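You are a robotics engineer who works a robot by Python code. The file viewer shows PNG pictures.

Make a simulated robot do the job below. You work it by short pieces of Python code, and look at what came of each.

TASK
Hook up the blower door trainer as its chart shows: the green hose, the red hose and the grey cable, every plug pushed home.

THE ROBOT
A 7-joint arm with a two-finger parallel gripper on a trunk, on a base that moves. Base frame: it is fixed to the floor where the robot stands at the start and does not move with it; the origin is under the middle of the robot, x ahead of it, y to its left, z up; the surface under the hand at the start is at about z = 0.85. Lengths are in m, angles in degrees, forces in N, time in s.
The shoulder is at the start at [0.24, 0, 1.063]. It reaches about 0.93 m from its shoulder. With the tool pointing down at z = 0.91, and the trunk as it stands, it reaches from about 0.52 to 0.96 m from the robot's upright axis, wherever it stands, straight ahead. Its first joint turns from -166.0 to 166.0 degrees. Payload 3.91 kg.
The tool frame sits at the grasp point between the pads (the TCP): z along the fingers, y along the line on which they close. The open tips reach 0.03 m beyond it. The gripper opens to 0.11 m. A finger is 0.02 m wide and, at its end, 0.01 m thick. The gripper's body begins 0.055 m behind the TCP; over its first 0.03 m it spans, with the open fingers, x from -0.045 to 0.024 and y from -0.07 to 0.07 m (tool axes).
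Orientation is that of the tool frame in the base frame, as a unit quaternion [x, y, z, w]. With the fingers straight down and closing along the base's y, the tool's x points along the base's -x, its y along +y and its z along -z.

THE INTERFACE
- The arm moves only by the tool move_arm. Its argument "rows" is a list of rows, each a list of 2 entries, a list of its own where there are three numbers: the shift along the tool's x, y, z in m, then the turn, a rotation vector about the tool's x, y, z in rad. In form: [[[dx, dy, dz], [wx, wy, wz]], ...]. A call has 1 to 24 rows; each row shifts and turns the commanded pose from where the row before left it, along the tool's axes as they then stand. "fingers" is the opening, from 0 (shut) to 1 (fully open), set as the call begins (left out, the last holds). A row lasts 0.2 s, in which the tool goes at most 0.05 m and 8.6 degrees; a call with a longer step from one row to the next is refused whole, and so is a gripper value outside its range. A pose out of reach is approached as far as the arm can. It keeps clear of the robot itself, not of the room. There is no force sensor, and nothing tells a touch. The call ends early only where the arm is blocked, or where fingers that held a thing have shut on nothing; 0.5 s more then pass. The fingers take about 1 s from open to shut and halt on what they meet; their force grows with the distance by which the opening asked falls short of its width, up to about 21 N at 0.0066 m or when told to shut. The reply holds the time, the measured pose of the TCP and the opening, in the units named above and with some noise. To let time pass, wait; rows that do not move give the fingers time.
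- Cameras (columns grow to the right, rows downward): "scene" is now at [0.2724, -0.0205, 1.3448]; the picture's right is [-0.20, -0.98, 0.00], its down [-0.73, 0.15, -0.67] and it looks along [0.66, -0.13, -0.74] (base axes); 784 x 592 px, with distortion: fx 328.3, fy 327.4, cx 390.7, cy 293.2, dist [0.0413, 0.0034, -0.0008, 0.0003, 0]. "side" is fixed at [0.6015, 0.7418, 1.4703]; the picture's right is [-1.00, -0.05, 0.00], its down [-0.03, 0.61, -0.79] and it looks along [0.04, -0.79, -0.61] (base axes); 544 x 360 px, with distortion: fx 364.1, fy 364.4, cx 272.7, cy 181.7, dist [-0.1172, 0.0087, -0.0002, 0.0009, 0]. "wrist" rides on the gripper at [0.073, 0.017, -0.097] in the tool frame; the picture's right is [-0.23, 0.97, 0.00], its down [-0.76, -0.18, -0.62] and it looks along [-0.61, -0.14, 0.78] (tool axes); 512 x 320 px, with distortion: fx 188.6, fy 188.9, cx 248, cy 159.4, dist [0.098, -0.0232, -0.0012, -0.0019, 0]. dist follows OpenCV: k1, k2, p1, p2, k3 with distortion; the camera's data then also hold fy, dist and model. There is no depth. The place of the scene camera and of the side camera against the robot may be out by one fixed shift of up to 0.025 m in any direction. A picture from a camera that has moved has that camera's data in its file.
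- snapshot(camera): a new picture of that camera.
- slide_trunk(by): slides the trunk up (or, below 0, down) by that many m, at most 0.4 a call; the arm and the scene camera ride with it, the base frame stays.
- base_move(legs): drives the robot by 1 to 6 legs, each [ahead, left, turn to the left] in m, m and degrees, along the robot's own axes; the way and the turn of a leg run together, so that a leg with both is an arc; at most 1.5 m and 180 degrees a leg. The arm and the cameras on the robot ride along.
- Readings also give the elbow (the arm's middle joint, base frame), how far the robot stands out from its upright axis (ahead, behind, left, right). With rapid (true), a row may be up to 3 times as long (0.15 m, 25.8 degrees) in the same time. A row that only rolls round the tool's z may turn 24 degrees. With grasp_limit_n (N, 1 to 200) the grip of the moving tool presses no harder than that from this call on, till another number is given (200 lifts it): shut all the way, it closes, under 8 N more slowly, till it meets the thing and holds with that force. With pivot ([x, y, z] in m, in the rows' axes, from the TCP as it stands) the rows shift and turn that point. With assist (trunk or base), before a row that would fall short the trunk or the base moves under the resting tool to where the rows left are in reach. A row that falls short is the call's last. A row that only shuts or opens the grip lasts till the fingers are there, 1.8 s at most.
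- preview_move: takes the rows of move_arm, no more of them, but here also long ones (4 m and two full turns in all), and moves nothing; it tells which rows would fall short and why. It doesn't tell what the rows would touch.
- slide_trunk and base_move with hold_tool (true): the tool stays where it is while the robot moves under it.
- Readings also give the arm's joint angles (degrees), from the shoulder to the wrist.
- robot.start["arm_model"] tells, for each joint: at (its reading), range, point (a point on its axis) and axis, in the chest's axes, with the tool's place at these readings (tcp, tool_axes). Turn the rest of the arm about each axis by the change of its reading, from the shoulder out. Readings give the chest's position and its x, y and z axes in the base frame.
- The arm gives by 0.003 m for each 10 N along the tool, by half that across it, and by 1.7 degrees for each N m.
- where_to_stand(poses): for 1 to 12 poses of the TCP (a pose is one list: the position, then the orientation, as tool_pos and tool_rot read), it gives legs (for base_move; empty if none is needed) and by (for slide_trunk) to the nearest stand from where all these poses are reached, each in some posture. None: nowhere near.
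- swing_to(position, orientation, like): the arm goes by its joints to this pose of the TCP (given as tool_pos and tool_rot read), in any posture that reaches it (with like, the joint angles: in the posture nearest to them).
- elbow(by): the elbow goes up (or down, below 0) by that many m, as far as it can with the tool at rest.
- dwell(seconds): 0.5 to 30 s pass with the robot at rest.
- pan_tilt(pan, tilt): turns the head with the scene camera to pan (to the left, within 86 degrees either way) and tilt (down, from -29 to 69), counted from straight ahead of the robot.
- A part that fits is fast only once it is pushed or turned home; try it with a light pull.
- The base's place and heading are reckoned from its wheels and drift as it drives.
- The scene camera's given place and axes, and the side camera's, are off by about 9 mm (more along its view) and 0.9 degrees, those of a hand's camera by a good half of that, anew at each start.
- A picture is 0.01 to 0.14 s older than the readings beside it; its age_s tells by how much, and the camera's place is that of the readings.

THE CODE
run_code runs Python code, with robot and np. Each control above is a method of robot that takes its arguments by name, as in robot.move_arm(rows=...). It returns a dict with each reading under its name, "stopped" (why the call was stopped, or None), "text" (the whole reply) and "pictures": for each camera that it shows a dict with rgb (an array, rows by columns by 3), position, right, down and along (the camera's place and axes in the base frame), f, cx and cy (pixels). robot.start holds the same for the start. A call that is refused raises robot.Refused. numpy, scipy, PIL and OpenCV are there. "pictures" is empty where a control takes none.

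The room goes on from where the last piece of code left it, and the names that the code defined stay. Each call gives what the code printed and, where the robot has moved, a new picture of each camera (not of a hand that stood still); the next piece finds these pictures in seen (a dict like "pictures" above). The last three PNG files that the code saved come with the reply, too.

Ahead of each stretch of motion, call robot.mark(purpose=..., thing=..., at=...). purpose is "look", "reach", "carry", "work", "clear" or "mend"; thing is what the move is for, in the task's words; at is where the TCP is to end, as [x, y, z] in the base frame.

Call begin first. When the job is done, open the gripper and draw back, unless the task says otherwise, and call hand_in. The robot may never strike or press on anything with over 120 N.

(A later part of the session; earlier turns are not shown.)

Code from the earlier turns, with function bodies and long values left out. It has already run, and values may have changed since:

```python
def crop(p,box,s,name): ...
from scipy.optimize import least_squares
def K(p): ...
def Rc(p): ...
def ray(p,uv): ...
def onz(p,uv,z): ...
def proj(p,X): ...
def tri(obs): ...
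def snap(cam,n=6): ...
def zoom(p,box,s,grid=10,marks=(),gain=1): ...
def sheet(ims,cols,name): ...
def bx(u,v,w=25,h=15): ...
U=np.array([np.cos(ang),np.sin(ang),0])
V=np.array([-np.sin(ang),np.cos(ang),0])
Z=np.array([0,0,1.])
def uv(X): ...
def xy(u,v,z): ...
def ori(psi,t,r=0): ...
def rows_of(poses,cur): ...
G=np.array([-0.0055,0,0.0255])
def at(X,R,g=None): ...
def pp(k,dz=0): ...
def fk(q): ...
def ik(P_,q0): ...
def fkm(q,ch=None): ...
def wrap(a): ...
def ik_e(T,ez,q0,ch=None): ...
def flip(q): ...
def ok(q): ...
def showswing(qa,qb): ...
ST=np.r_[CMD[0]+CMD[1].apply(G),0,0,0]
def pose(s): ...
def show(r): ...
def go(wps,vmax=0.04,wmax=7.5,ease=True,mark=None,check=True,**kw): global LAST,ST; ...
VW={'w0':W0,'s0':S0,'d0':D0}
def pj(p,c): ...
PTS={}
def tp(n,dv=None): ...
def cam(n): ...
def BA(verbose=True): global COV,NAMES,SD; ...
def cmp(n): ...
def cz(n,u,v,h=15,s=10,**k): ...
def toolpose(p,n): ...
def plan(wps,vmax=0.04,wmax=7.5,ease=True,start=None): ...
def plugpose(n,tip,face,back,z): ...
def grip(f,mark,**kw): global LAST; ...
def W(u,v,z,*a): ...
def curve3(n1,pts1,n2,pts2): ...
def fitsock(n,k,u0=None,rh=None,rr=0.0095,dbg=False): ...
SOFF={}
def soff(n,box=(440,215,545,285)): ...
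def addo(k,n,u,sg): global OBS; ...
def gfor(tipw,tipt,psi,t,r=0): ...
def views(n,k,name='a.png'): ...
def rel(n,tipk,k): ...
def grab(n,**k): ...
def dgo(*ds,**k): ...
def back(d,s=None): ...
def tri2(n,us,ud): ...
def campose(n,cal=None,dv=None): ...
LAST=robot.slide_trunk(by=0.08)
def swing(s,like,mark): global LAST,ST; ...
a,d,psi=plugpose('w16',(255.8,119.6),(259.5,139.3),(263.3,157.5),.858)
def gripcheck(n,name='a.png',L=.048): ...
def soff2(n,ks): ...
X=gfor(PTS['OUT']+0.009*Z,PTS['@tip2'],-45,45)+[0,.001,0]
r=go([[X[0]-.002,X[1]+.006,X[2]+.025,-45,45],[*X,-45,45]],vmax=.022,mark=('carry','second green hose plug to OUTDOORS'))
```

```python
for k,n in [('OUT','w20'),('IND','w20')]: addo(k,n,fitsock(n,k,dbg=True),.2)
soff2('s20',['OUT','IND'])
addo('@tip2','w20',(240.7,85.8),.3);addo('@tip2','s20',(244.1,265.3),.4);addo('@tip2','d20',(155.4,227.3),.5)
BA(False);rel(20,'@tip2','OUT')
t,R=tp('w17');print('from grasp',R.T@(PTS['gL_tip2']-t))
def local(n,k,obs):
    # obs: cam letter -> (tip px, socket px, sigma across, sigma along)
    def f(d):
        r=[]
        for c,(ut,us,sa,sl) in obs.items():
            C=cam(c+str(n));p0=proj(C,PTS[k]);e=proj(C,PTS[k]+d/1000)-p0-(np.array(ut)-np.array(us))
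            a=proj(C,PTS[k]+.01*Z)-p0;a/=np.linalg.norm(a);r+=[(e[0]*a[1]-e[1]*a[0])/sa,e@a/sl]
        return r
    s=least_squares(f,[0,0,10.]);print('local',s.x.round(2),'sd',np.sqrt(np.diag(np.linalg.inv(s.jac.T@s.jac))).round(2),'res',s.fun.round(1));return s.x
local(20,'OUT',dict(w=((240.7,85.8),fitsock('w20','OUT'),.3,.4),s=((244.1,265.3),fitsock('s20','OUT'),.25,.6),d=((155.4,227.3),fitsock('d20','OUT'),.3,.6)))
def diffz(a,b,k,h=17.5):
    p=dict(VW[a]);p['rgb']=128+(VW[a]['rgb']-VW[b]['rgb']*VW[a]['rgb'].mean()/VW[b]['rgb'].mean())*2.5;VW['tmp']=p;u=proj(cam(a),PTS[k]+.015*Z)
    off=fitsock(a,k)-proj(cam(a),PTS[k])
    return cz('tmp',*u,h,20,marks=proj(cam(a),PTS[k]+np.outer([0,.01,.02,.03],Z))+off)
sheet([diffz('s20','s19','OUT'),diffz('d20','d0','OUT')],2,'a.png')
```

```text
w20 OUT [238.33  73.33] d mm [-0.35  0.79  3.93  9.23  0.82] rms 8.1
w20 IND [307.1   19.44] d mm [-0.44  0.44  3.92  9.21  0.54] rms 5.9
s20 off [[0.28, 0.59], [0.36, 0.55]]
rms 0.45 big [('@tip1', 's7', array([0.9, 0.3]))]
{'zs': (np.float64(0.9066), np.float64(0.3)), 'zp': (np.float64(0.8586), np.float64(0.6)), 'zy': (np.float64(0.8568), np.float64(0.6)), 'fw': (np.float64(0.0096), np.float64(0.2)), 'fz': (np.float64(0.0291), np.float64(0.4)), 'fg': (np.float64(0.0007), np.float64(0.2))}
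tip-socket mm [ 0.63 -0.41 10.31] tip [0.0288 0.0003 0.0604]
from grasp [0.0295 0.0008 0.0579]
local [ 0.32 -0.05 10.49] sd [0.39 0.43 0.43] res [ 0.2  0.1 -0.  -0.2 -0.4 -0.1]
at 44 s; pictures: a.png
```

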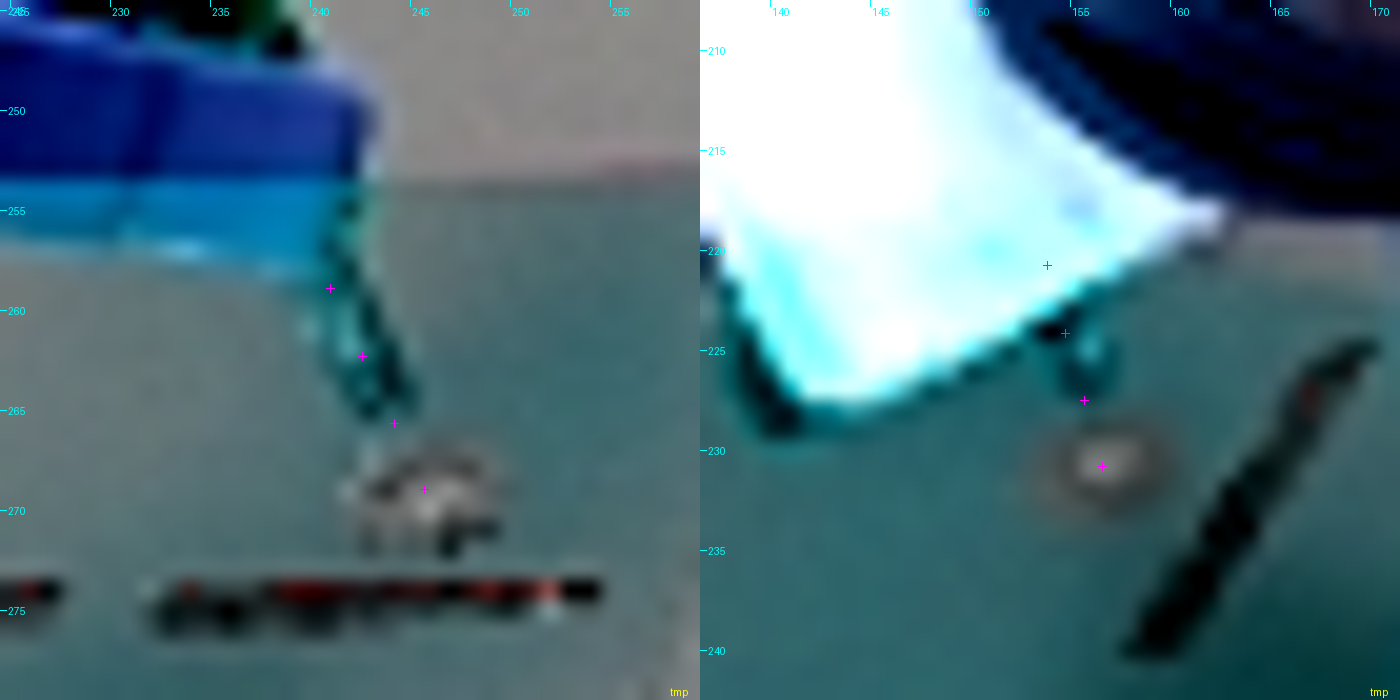

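```python
r=dgo([-.35,.15,-6],[-.35,.15,-45.4],vmax=.005,mark=('work','green hose plug into OUTDOORS'))
if r: grab(21);rel(21,'@tip2','OUT');sheet([zoom(VW['w%d'%i],(220,100,275,175),12) for i in (20,21)],2,'b.png')
```

```text
stopped: None | t 46.2 | err mm [-0.5 -0.3  5. ] deg [-0.58 -0.51  0.04] | grip 0.0128
  q [-69.7, 75.8, 81.4, 77.4, -105.5, -60.7, 46.1] elbow [0.3945, 0.3164, 1.0565] chest [0.1408, -0.0004, 1.1421] ST [  0.8729   0.1938   0.9194 -45.      45.       0.    ]
21 tool [-0.5 -0.3  5. ] [-0.58 -0.51  0.04] cam [ 0.8 -0.7  3.6] [-0.44 -0.36  0.02] fk [ 1.7 -0.8  4.1] [-0.58 -0.31 -0.06]
tip-socket mm [  0.46   0.11 -31.16] tip [0.0288 0.0003 0.0604]
at 46 s; pictures: scene, wrist, side, b.png
```

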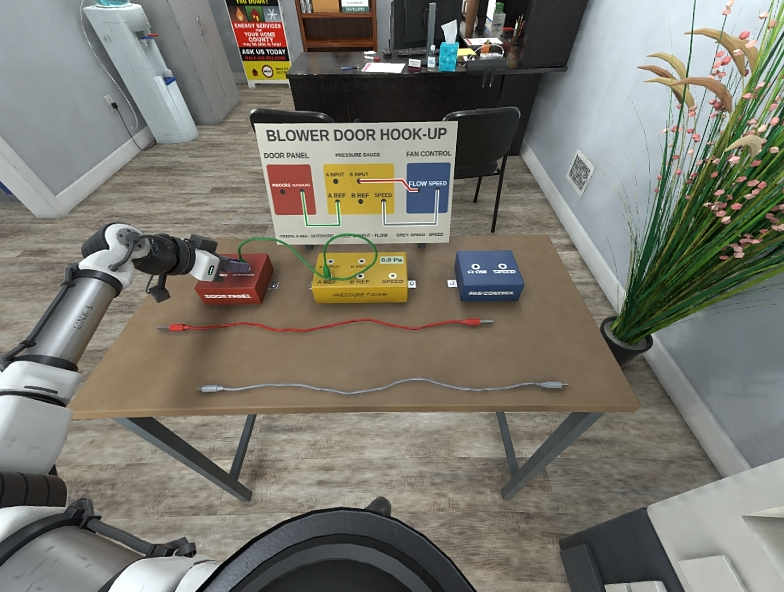

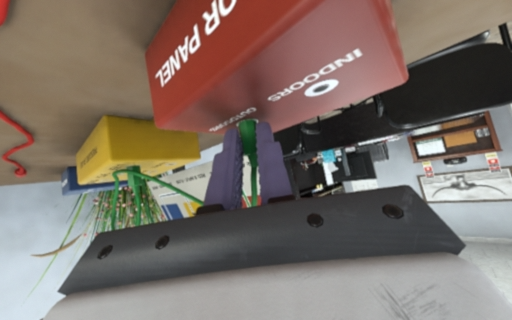

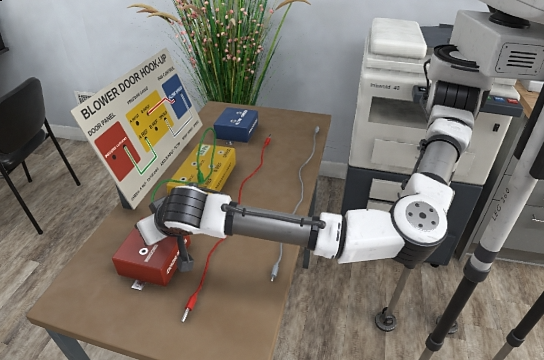

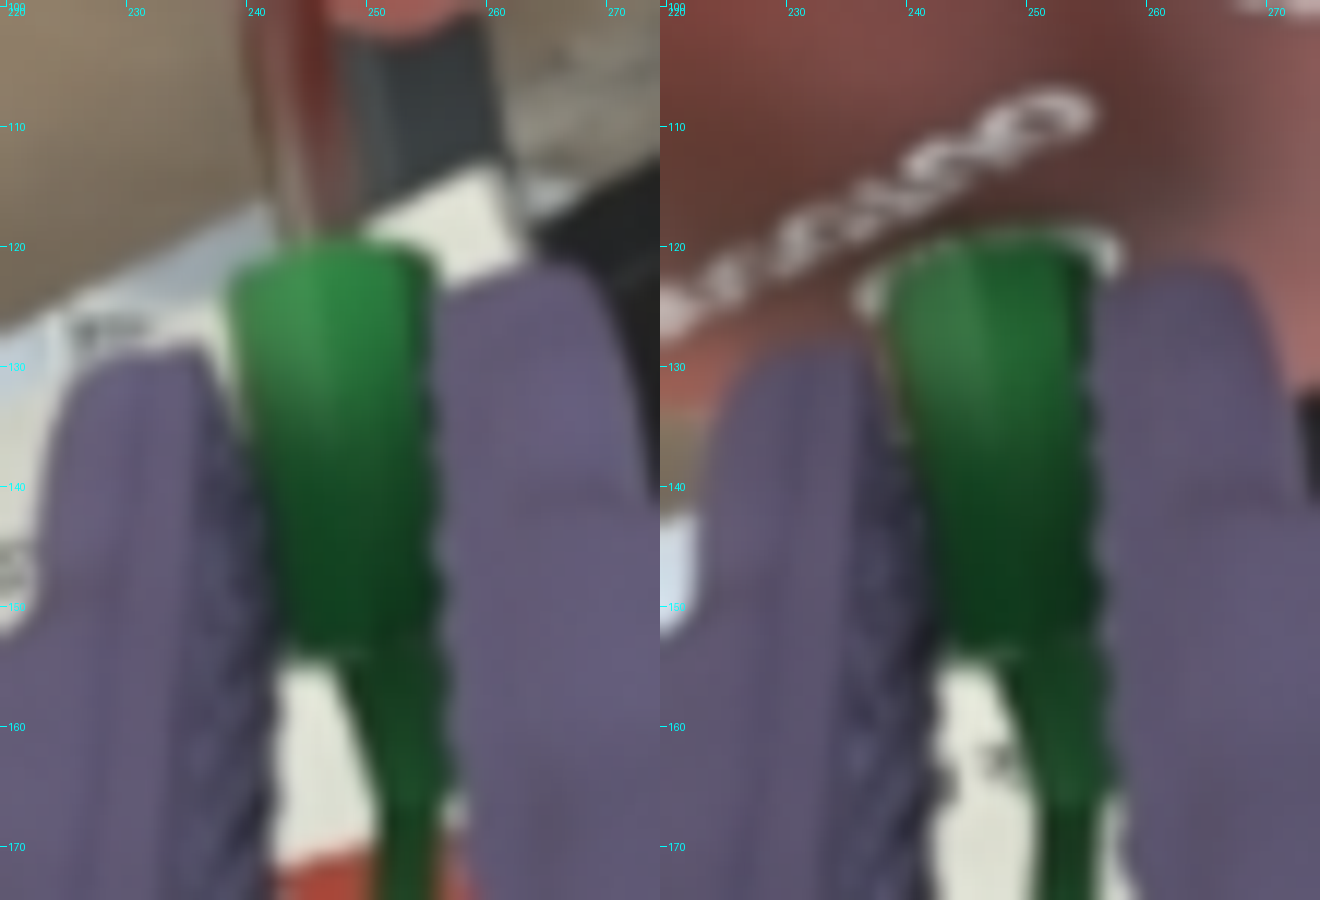

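```python
r=dgo([0,0,5.6],vmax=.003,mark=('work','light pull on green plug in OUTDOORS'))
if r: grab(22);rel(22,'@tip2','OUT');sheet([zoom(VW['w%d'%i],(220,100,275,175),12) for i in (21,22)],2,'b.png')
print(PTS['rL_face'],PTS['rL_tip'],uv(PTS['rL_face']),uv(PTS['rL_tip']))
c=cam('w16')
for u in [(417,81),(400,185)]: print('red box front top',uv(onz(c,u,.906)))
c=cam('w17')
for u in [(492,42),(477,235)]: print('red box front bottom',uv(onz(c,u,.851)))
c=cam('s16')
for u in [(312,287),(408,287),(462,286),(524,285)]: print('box front top',uv(onz(c,u,.906)))
# hand outline in tool axes
t,R=tp('w16');c=cam('w16')
for u in [(99,232),(409,185)]:
    o=R.T@(c['position']-t);d=R.T@ray(c,u);print('rail corner',o+d*(-.055-o[2])/d[2])
```

```text
stopped: None | t 46.7 | err mm [-0.1 -0.5 -0.5] deg [-0.38 -0.03  0.05] | grip 0.0128
  q [-69.6, 76.0, 81.4, 77.4, -105.3, -61.0, 45.7] elbow [0.3967, 0.3148, 1.0572] chest [0.14, -0.0006, 1.1418] ST [  0.8729   0.1938   0.925  -45.      45.       0.    ]
22 tool [-0.1 -0.5 -0.5] [-0.38 -0.03  0.05] cam [ 1.2 -1.1 -0.3] [-0.25  0.02 -0.1 ] fk [ 0.7 -1.1 -1.2] [-0.36  0.05 -0.02]
tip-socket mm [ -0.11   0.05 -30.92] tip [0.0288 0.0003 0.0604]
[0.7767 0.3491 0.8587] [0.7823 0.3764 0.8586] [0.7001 0.4848 0.8587] [0.7006 0.5126 0.8586]
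red box front top [0.7681 0.4412 0.906 ]
red box front top [0.7668 0.3372 0.906 ]
red box front bottom [0.7696 0.4414 0.851 ]
red box front bottom [0.7688 0.3166 0.851 ]
box front top [0.7632 0.1901 0.906 ]
box front top [ 0.7582 -0.0157  0.906 ]
box front top [ 0.7583 -0.1308  0.906 ]
box front top [ 0.7578 -0.2615  0.906 ]
rail corner [ 0.0212 -0.0561 -0.055 ]
rail corner [ 0.0207  0.0564 -0.055 ]
at 47 s; pictures: scene, wrist, side, b.png
```

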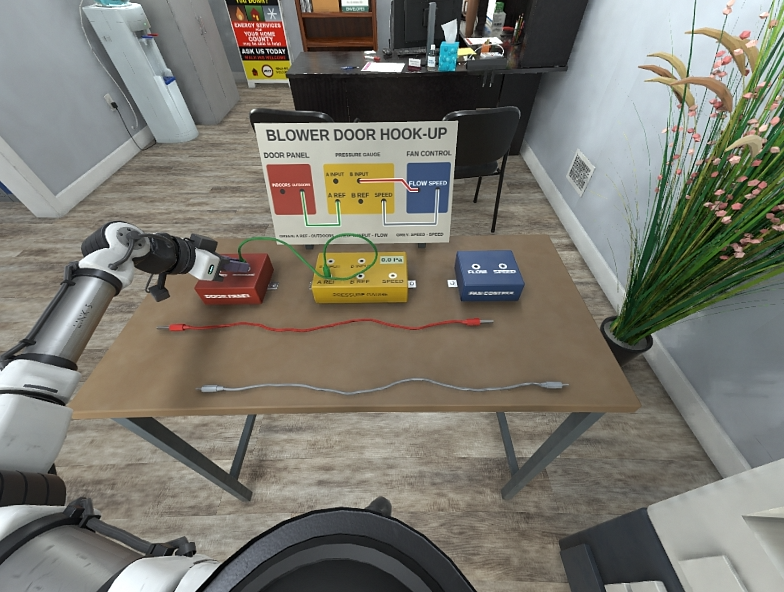

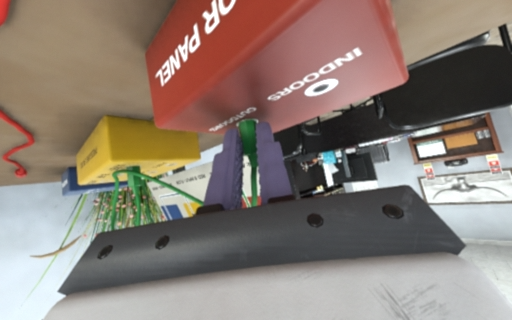

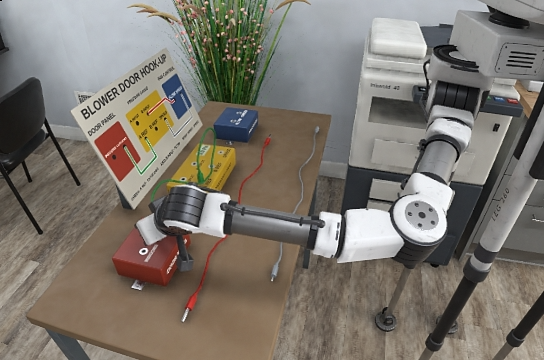

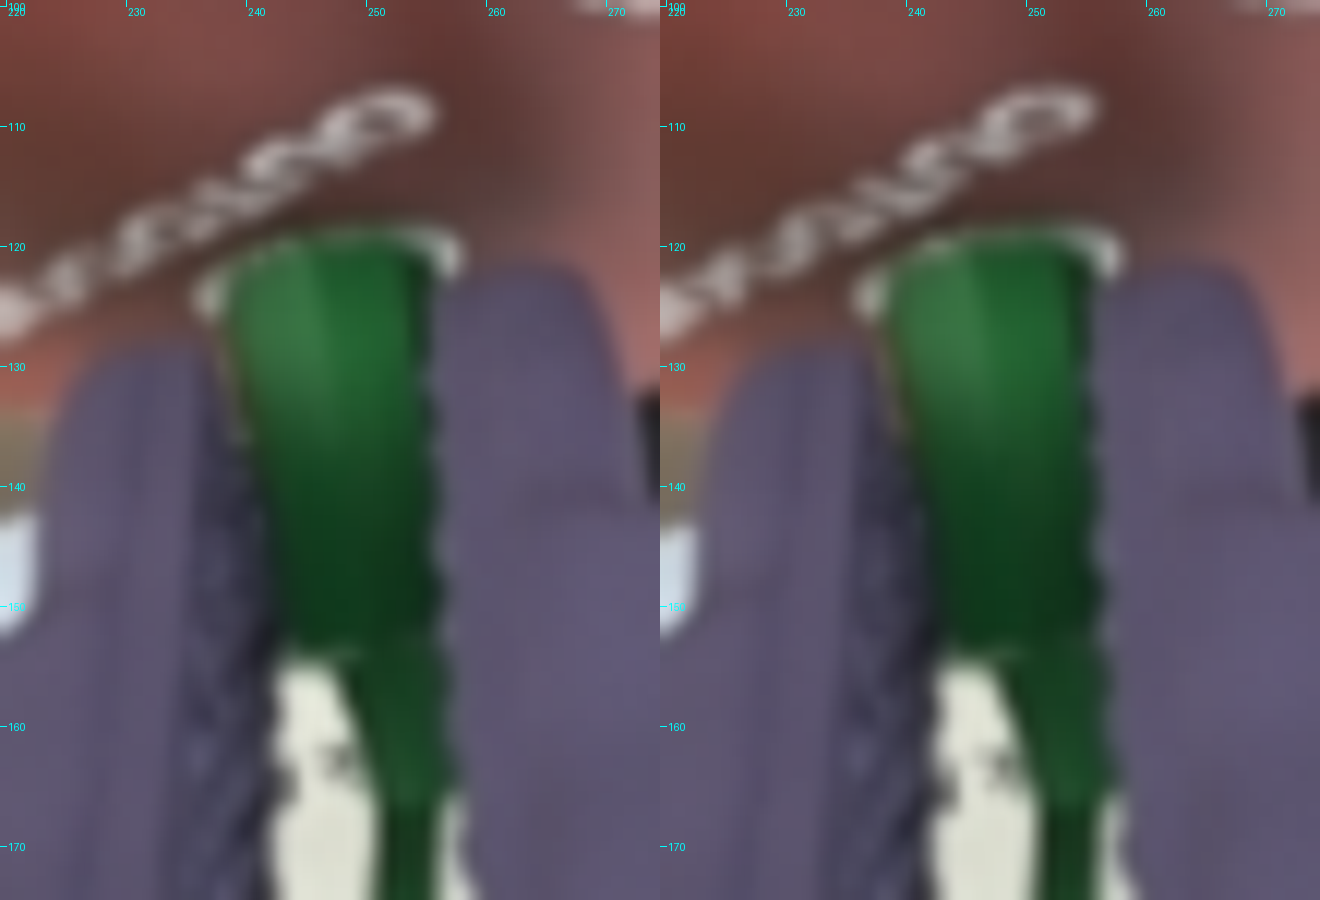

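```python
grip(0.27,('clear','green hose plug in OUTDOORS'))
a,d,psi=plugpose('w16',(338.3,37.7),(334.5,60.8),(330.8,82.8),.8585)
X=a+.019*d
r=go([[*back(.04)],W(.735,.44,.985,-60,20),[X[0],X[1],.95,-92,-30],[X[0],X[1],.895,psi,-45]],vmax=.03,mark=('reach','red hose plug'))
if r: grab(23);gripcheck(23)
```

```text
stopped: None | t 47.5 | err mm [ 0.4  1.1 -0.7] deg [ 0.09  0.05 -0.02] | grip 0.0298
  q [-69.8, 76.2, 81.5, 77.7, -104.9, -60.9, 45.6] elbow [0.3951, 0.3176, 1.0611] chest [0.1401, -0.0004, 1.1419] ST [  0.8729   0.1938   0.925  -45.      45.       0.    ]
tip [0.7824 0.3769 0.8585] face [0.7768 0.349  0.8585] back [0.7713 0.3217 0.8585] psi -101.376116364024 pin 0.0285 body 0.0278
stopped: None | t 51.6 | err mm [-0.5  0.1 -1.5] deg [-0.14 -0.29  0.  ] | grip 0.0298
  q [-62.4, 102.0, 114.0, 95.3, -57.9, -83.5, 61.1] elbow [0.4343, 0.299, 1.2037] chest [0.1404, 0.0, 1.1444] ST [   0.7731    0.3304    0.895  -101.3761  -45.        0.    ]
23 tool [-0.5  0.1 -1.5] [-0.14 -0.29  0.  ] cam [ 0.3 -0.1 -1.1] [-0.11 -0.09 -0.12] fk [-0.1  0.5 -0.6] [-0.22 -0.19  0.05]
at 52 s; pictures: scene, wrist, side, a.png
```

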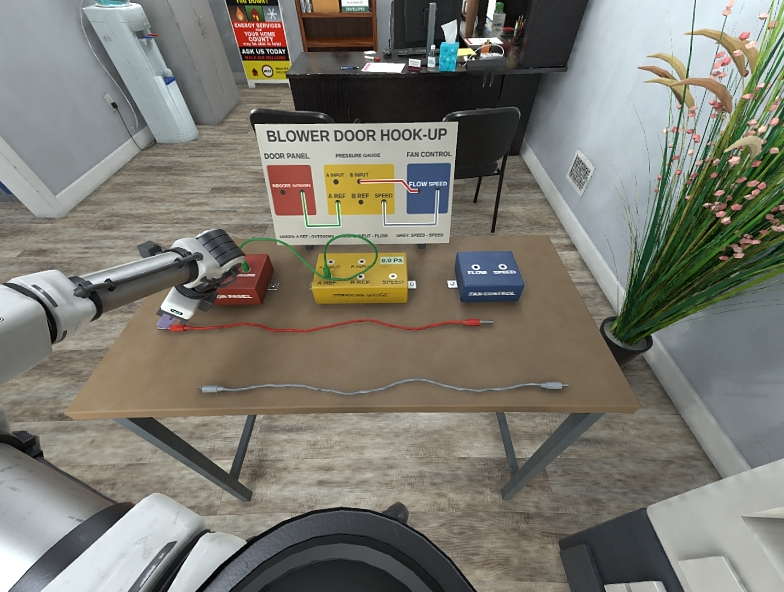

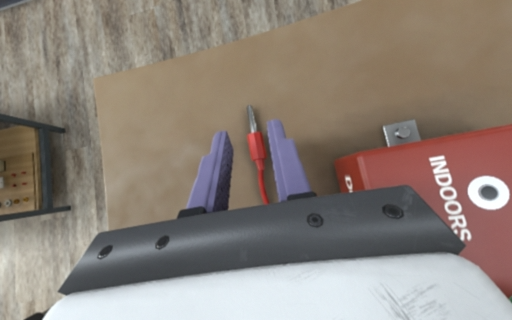

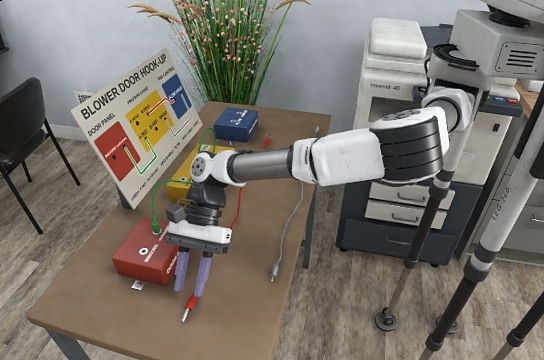

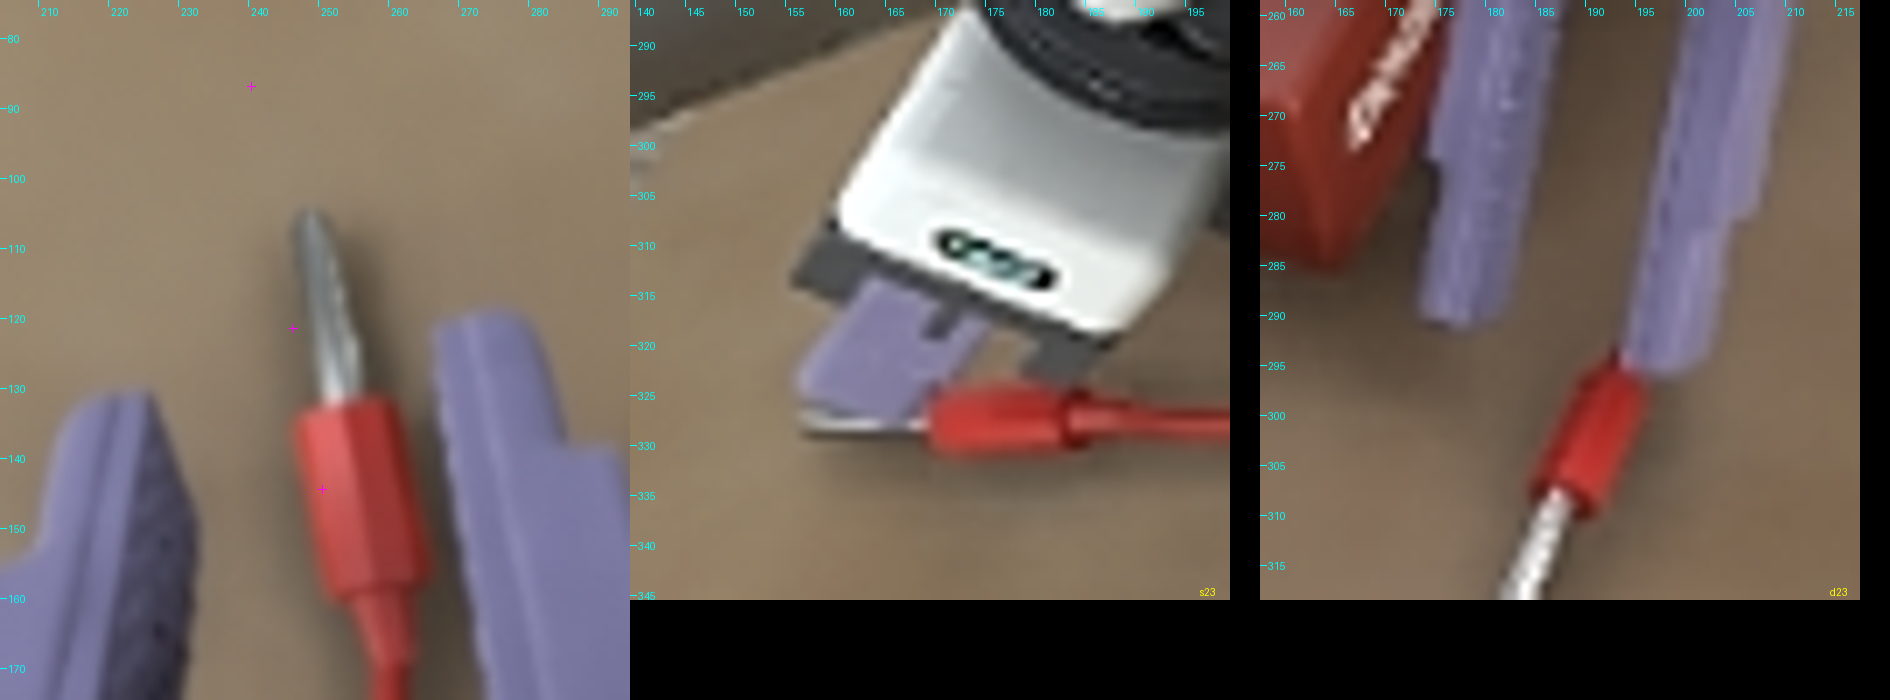

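```python
a,d,psi=plugpose('w23',(248.8,104.4),(253.5,132),(258.3,158.5),.8585)
X=a+0.019*d
r=go([[X[0],X[1],.858,psi,-45]],vmax=.014,mark=('reach','red hose plug'))
grab(24,cams=('wrist',))
assert abs(LAST['tool_pos'][2]-pose(ST)[0][2])<.0025
grip(0,('reach','red hose plug'));grab(25);gripcheck(25)
seq=[W(.69,.45,.92,psi,-35),W(.66,.25,1.06,-50,20),W(.68,.05,1.09,10,42),W(.80,.04,1.09,60,45),W(.848,.09,1.03,72,45),W(.848,.09,.92,72,45)]
print(robot.preview_move(rows=rows_of([pose(np.r_[s,0]) for s in seq],pose(ST)))['text'])
sheet([zoom(VW['s22'],(230,220,400,300),6),zoom(VW['d22'],(170,115,250,195),6)],2,'b.png')
```

```text
tip [0.7837 0.3763 0.8585] face [0.7779 0.3485 0.8585] back [0.7727 0.3223 0.8585] psi -101.52980648588735 pin 0.0284 body 0.0267
stopped: None | t 52.8 | err mm [ 0.  -0.3 -0.4] deg [-0.15 -0.1   0.15] | grip 0.0298
  q [-61.1, 98.4, 116.3, 93.4, -54.8, -82.5, 59.5] elbow [0.4375, 0.2989, 1.1826] chest [0.1405, 0.0, 1.1443] ST [   0.7741    0.3299    0.858  -101.5298  -45.        0.    ]
24 tool [ 0.  -0.3 -0.4] [-0.15 -0.1   0.15] cam [-0.4 -0.5 -0. ] [-0.11 -0.1   0.1 ] fk [ 0.4  0.2 -0.1] [-0.12 -0.08  0.19]
stopped: None | t 53.6 | err mm [ 1.   0.1 -0. ] deg [-0.15 -0.1   0.15] | grip 0.0129
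  q [-61.2, 98.4, 116.2, 93.5, -54.8, -82.5, 59.5] elbow [0.4375, 0.2989, 1.1826] chest [0.1404, 0.0, 1.1444] ST [   0.7741    0.3299    0.858  -101.5298  -45.        0.    ]
25 tool [ 1.   0.1 -0. ] [-0.15 -0.1   0.15] cam [-1.2  0.4 -0.7] [-0.11 -0.26  0.1 ] fk [0.1 0.1 0.4] [-0.2  -0.13  0.19]
every row is in reach
at 54 s; pictures: scene, wrist, side, a.png
```

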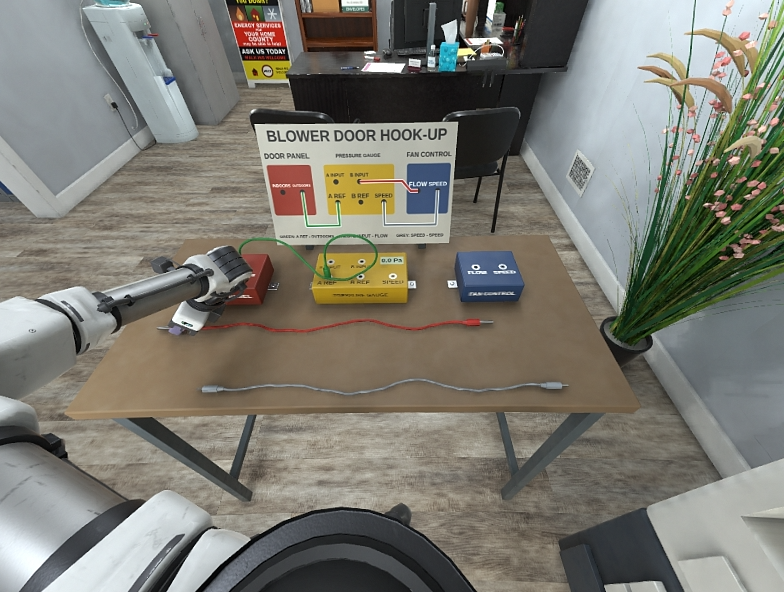

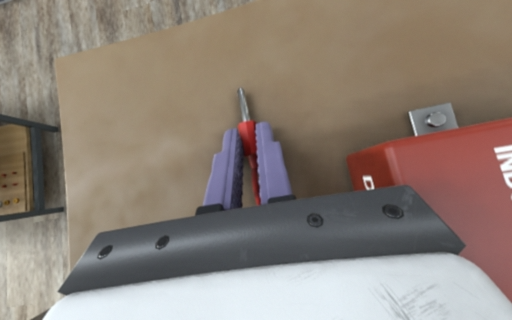

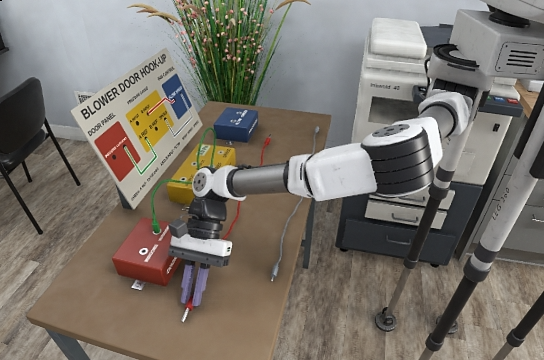

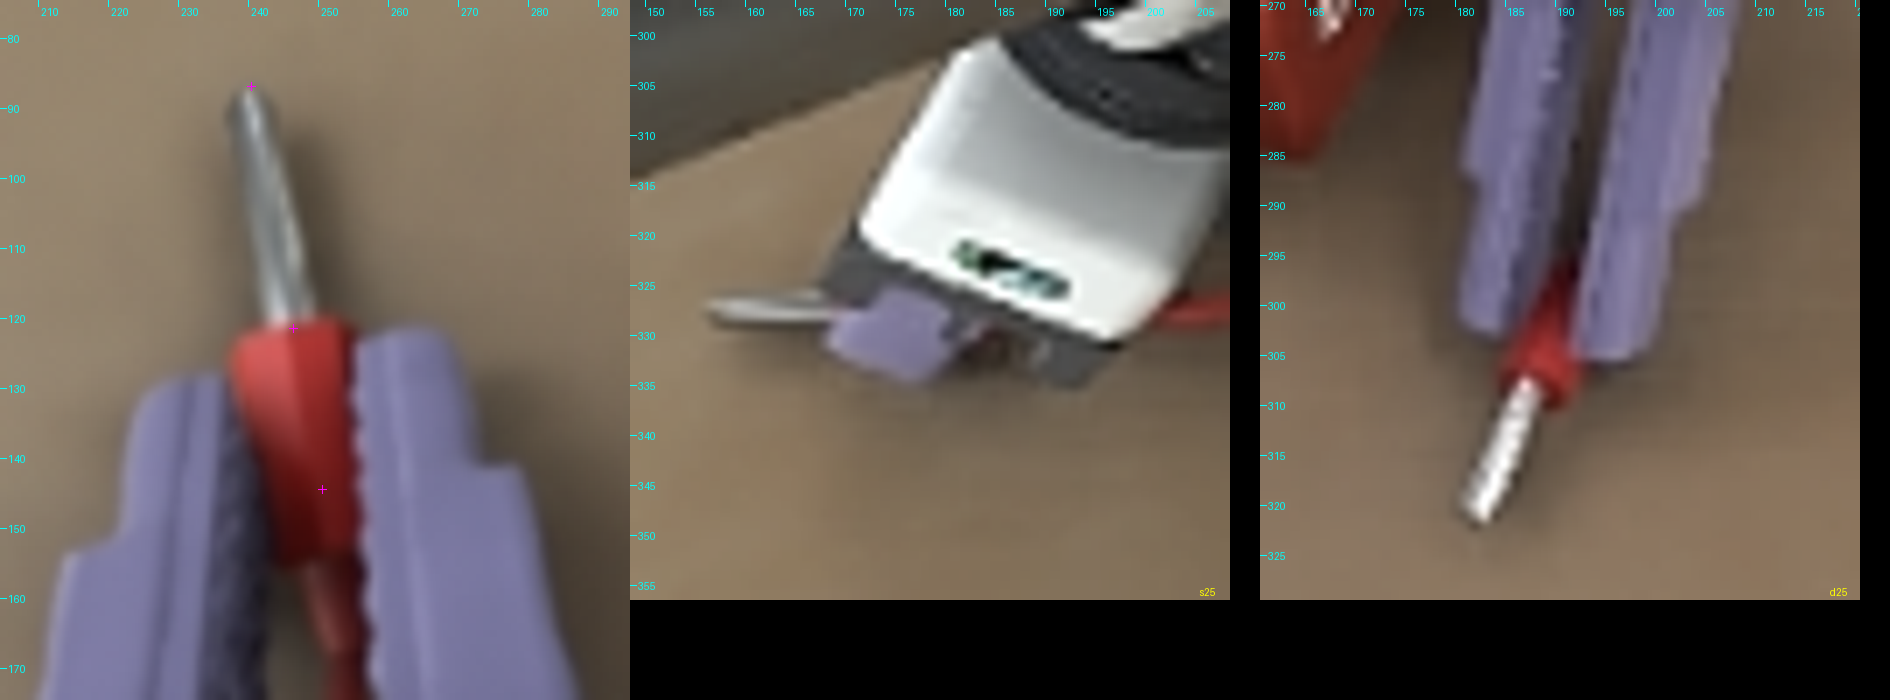

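```python
r=go([W(.695,.462,.91,psi,-41),W(.665,.33,1.04,-70,0),W(.69,.13,1.11,-10,36)],vmax=.038,mark=('carry','red hose plug to B INPUT'))
if r:
    grab(26)
    sheet([zoom(VW['s26'],(230,160,520,380),4),zoom(VW['d26'],(140,60,310,280),4)],2,'a.png')
```

```text
stopped: None | t 57.9 | err mm [ 1.1 -1.8  0.8] deg [-0.21 -0.23 -0.19] | grip 0.0128
  q [-75.8, 108.3, 70.5, 131.8, -87.7, -68.8, -54.7] elbow [0.3541, 0.3206, 1.268] chest [0.1404, 0.0, 1.1442] ST [  0.7021   0.0021   1.11   -10.      36.       0.    ]
26 tool [ 1.1 -1.8  0.8] [-0.21 -0.23 -0.19] cam [ 1.4 -0.5  2.2] [-0.16 -0.11 -0.1 ] fk [ 1.1 -0.7  0.8] [-0.1  -0.15  0.03]
at 58 s; pictures: scene, wrist, side
```

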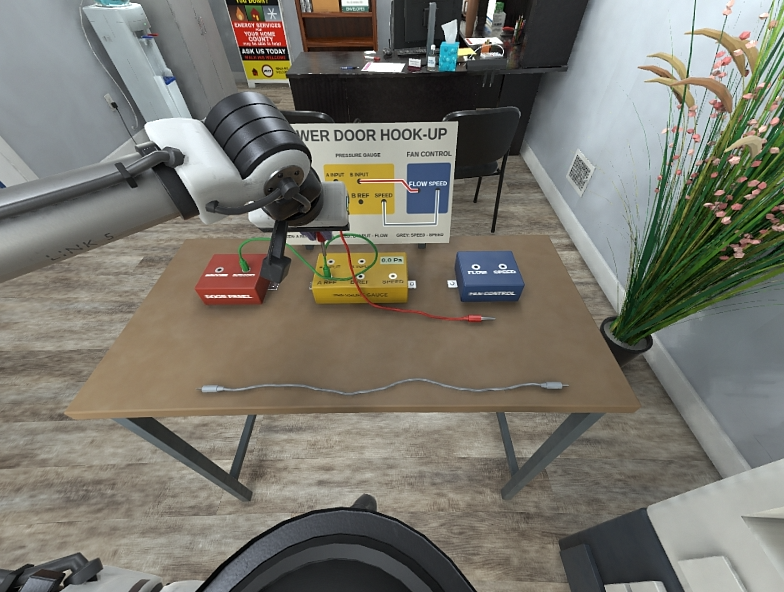

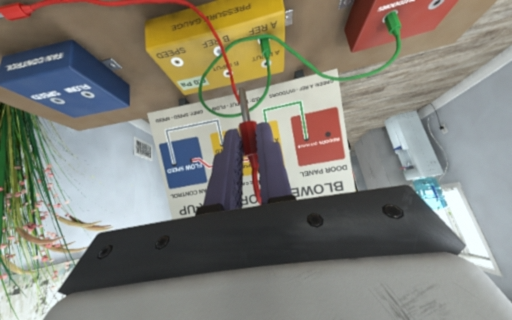

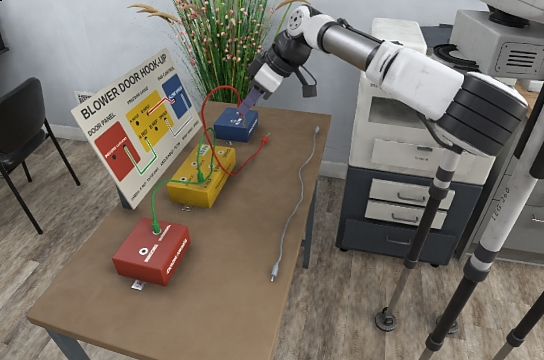

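```python
r=go([W(.70,-.01,1.11,-10,43),W(.785,-.03,1.075,12,47)],vmax=.03,mark=('carry','red hose plug to B INPUT'))
if r:
    grab(27)
    sheet([zoom(VW['s27'],(290,160,540,380),4),zoom(VW['d27'],(140,40,310,260),4)],2,'a27.png')
    C=[cam('w26'),cam('s26')]
    for a,b in [((233,114),(350,235)),((200,90),(377,254)),((238,40),(345,277))]: print(uv(tri([(C[0],a),(C[1],b)])[0]))
```

```text
stopped: None | t 60.4 | err mm [ 0.2  1.3 -1.2] deg [-0.21 -0.22  0.05] | grip 0.0128
  q [-31.7, 108.9, 87.3, 119.7, -61.4, -91.9, -101.7] elbow [0.5474, 0.1495, 1.2589] chest [0.1403, -0.0001, 1.1428] ST [ 0.7664 -0.1726  1.075  12.     47.      0.    ]
27 tool [ 0.2  1.3 -1.2] [-0.21 -0.22  0.05] cam [-0.8 -2.   1.3] [-0.23 -0.08 -0.11] fk [0.8 0.  0. ] [-0.21 -0.2   0.05]
[0.7913 0.0987 1.0237]
[0.8033 0.0489 0.9636]
[0.7911 0.1223 0.9067]
at 60 s; pictures: scene, wrist, side, a27.png
```

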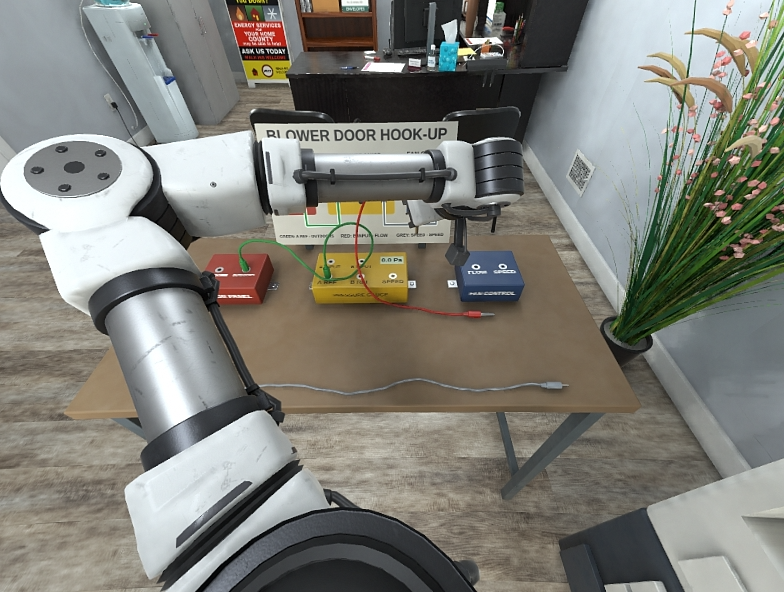

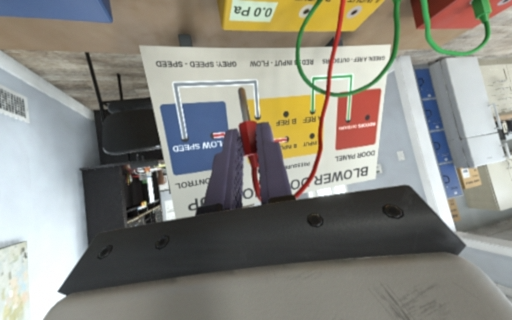

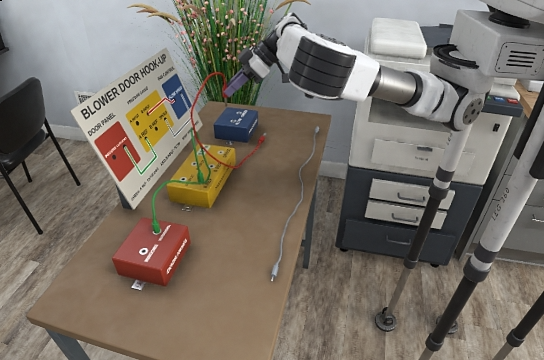

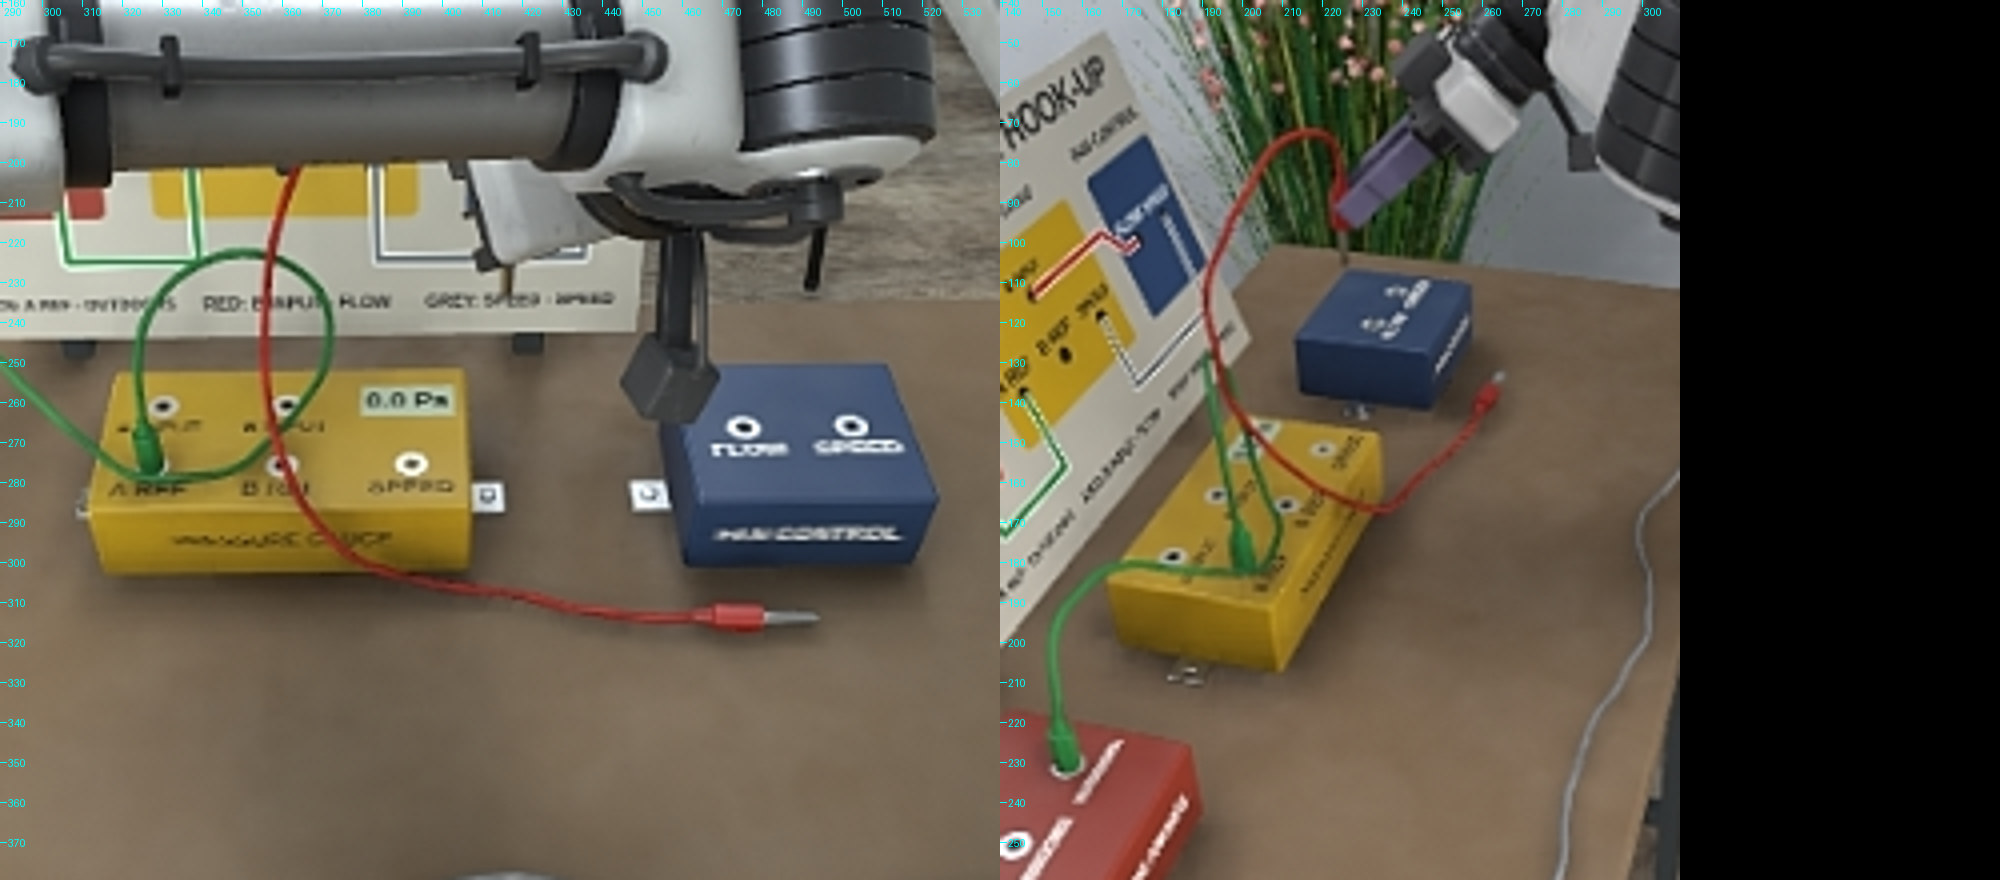

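```python
import time
MUV=np.array([U,V,Z])
BOXES=[(np.array([.825,.379,.878]),np.array([.057,.063,.028])),(np.array([.819,.087,.878]),np.array([.059,.103,.028])),(np.array([.817,-.196,.878]),np.array([.059,.065,.028]))]
def sdbox(P_,c,h,R=None):
    q=P_-c
    if R is not None:q=q@R
    d=np.abs(q)-h;o=np.maximum(d,0);no=np.linalg.norm(o,axis=1);mx=d.max(1)
    n=np.where((no>0)[:,None],o/np.maximum(no,1e-12)[:,None],(d==mx[:,None])*1.)*np.sign(q)
    if R is not None:n=n@R.T
    return np.where(no>0,no,mx),n
CN=np.array([-.944,0,.33])
class Rod:
    # nodes in table axes; nodes 0,1 belong to the held/first plug, the last three to the other plug
    def __init__(s,X,Lg=.085,mu=.6,mp=.25):
        s.X=X.copy();s.n=len(X);s.l=np.linalg.norm(np.diff(X,axis=0),axis=1).mean();s.mu=mu;n=s.n
        D=np.diff(np.eye(n),2,axis=0);w=np.ones(n-2)*Lg**3/s.l**3;w[-2:]*=20;w[:1]*=20
        s.B=np.kron(D.T@(w[:,None]*D),np.eye(3));s.m=np.ones(n)*s.l;s.m[-3:]+=mp/3;s.N=None;s.obst=None
    def sdf(s,X,hand):
        L=[(X[:,2]-.851,np.tile(Z,(s.n,1)))]+[sdbox(X,c,h) for c,h in BOXES]
        d=(X-[.915,0,.903])@CN;L.append((np.where((X[:,1]>-.125)&(X[:,1]<.30)&(X[:,2]>.895)&(X[:,2]<1.16),d,1),np.tile(CN,(s.n,1))))
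        for c,h in [([0,0,-.082],[.022,.057,.027]),([-.01,0,-.12],[.035,.03,.05])]:
            L.append(sdbox(X,hand[0]+hand[1]@np.array(c),np.array(h),hand[1]) if hand else (np.ones(s.n),np.tile(Z,(s.n,1))))
        if s.obst is not None:
            dd=X[:,None]-s.obst[None];r=np.linalg.norm(dd,axis=2);j=r.argmin(1);i=np.arange(s.n);L.append((r[i,j]-.008,dd[i,j]/r[i,j,None]))
        else: L.append((np.ones(s.n),np.tile(Z,(s.n,1))))
        return np.array([a for a,b in L])-.005,np.array([b for a,b in L])
    def step(s,fix,hand,its=14):
        X0=s.X.copy();X=s.X;n=s.n;ks=3000.;kc=300.;kv=.02
        free=np.ones((n,3),bool)
        for i,p in fix.items(): X[i]=p;free[i]=False
        free=free.ravel();I3=np.eye(3);ar=np.arange(n)
        for it in range(its):
            g=(s.B@X.ravel()).reshape(n,3)+kv*(X-X0);g[:,2]+=s.m;H=s.B.copy().reshape(n,3,n,3);Hd=np.tile(kv*I3,(n,1,1))
            e=np.diff(X,axis=0);le=np.linalg.norm(e,axis=1);t=e/le[:,None];T=ks*(le-s.l);g[1:]+=T[:,None]*t;g[:-1]-=T[:,None]*t
            tt=t[:,:,None]*t[:,None];Ke=ks*tt+(np.maximum(T,0)/le)[:,None,None]*(I3-tt);Hd[1:]+=Ke;Hd[:-1]+=Ke;H[ar[1:],:,ar[:-1],:]-=Ke;H[ar[:-1],:,ar[1:],:]-=Ke
            d,nn=s.sdf(X,hand);F=kc*np.maximum(-d,0);g-=(F[...,None]*nn).sum(0);NN=nn[...,None]*nn[...,None,:];Hd+=(kc*(d<0)[...,None,None]*NN).sum(0)
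            Np=np.minimum(F,.5) if s.N is None else np.minimum(F,s.N+.02)
            dx=X-X0;dt=dx-(nn*dx).sum(-1,keepdims=True)*nn;kf=s.mu*Np/np.maximum(np.linalg.norm(dt,axis=-1),2e-5)
            g+=(kf[...,None]*dt).sum(0);Hd+=(kf[...,None,None]*(I3-NN)).sum(0);H[ar,:,ar,:]+=Hd
            H=H.reshape(3*n,3*n);st=np.zeros(3*n);st[free]=-np.linalg.solve(H[np.ix_(free,free)],g.ravel()[free]);m=np.abs(st).max()
            X+=st.reshape(n,3)*min(1,.003/max(m,1e-9))
            if m<3e-5:break
        s.N=np.minimum(F,.5)
    def follow(s,s0,wps,end=0,other=None):
        for st in plan(wps,.006,2.,False,start=s0):
            t,R=pose(st);R=MUV@R.as_matrix();a=R@np.array([.7071,0,.7071]);g=MUV@st[:3]
            fix={0:g,1:g-a*s.l} if end==0 else {s.n-1:g+a*s.l,s.n-2:g,s.n-3:g-a*s.l,0:s.X[0].copy(),1:s.X[1].copy()}
            s.step(fix,(MUV@t,R))
        return st
    def relax(s,k=20):
        for i in range(k): s.step({0:s.X[0].copy(),1:s.X[1].copy()},None)
import copy
def line(a,b,n=42):
    X=np.linspace(a,b,n);X[3:-4,0]+=.008*np.sin(np.linspace(0,5*np.pi,n-7));return X
def over(n,rod,box,sc=3): return zoom(VW[n],box,sc,grid=0,marks=proj(cam(n),rod.X@MUV))
def simred(**k):
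    s0=np.r_[.7741,.3299,.858,-101.5,-45,0];R_=Rod(line([.701,.465,.857],[.701,-.162,.857]),**k)
    th=np.linspace(0,6.28,80);R_.obst=np.c_[.8+0*th,.107+.057*np.cos(th),.965+.058*np.sin(th)];R_.obst[:,0]+=(R_.obst[:,2]-.907)*.3
    s1=R_.follow(s0,[W(.695,.462,.91,-101.5,-41),W(.665,.33,1.04,-70,0),W(.69,.13,1.11,-10,36)]);A=copy.deepcopy(R_)
    R_.follow(s1,[W(.70,-.01,1.11,-10,43),W(.785,-.03,1.075,12,47)]);return A,R_
def simgreen(**k):
    s0=np.r_[.5616,-.4086,.858,73.7,-45,0];R_=Rod(line([.627,-.299,.857],[.628,.332,.857]),**k);out=[]
    for w in ([W(.628,-.29,.90,73.7,-42),W(.68,-.10,1.03,55,10)],[W(.715,.06,1.05,60,32),W(.765,.15,1.02,60,45)],[W(.755,.245,1.015,72,45),W(.76,.265,.975,75,45)]):
        s0=R_.follow(s0,w);out.append(copy.deepcopy(R_))
    return out
t0=time.time();ims=[]
for Lg in (.08,.11,.14):
    A,B=simred(Lg=Lg);g=simgreen(Lg=Lg)
    ims+=[over('d26',A,(170,60,300,200),2),over('s27',B,(330,170,510,330),2),over('d27',B,(170,60,300,200),2),over('s7',g[0],(320,180,500,350),2),over('d8',g[1],(160,110,290,280),2),over('s9',g[2],(170,170,350,350),2)]
sheet(ims,6,'sim.png');print(time.time()-t0)
```

```text
5.313917636871338
at 60 s; pictures: none, as the robot has not moved
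```

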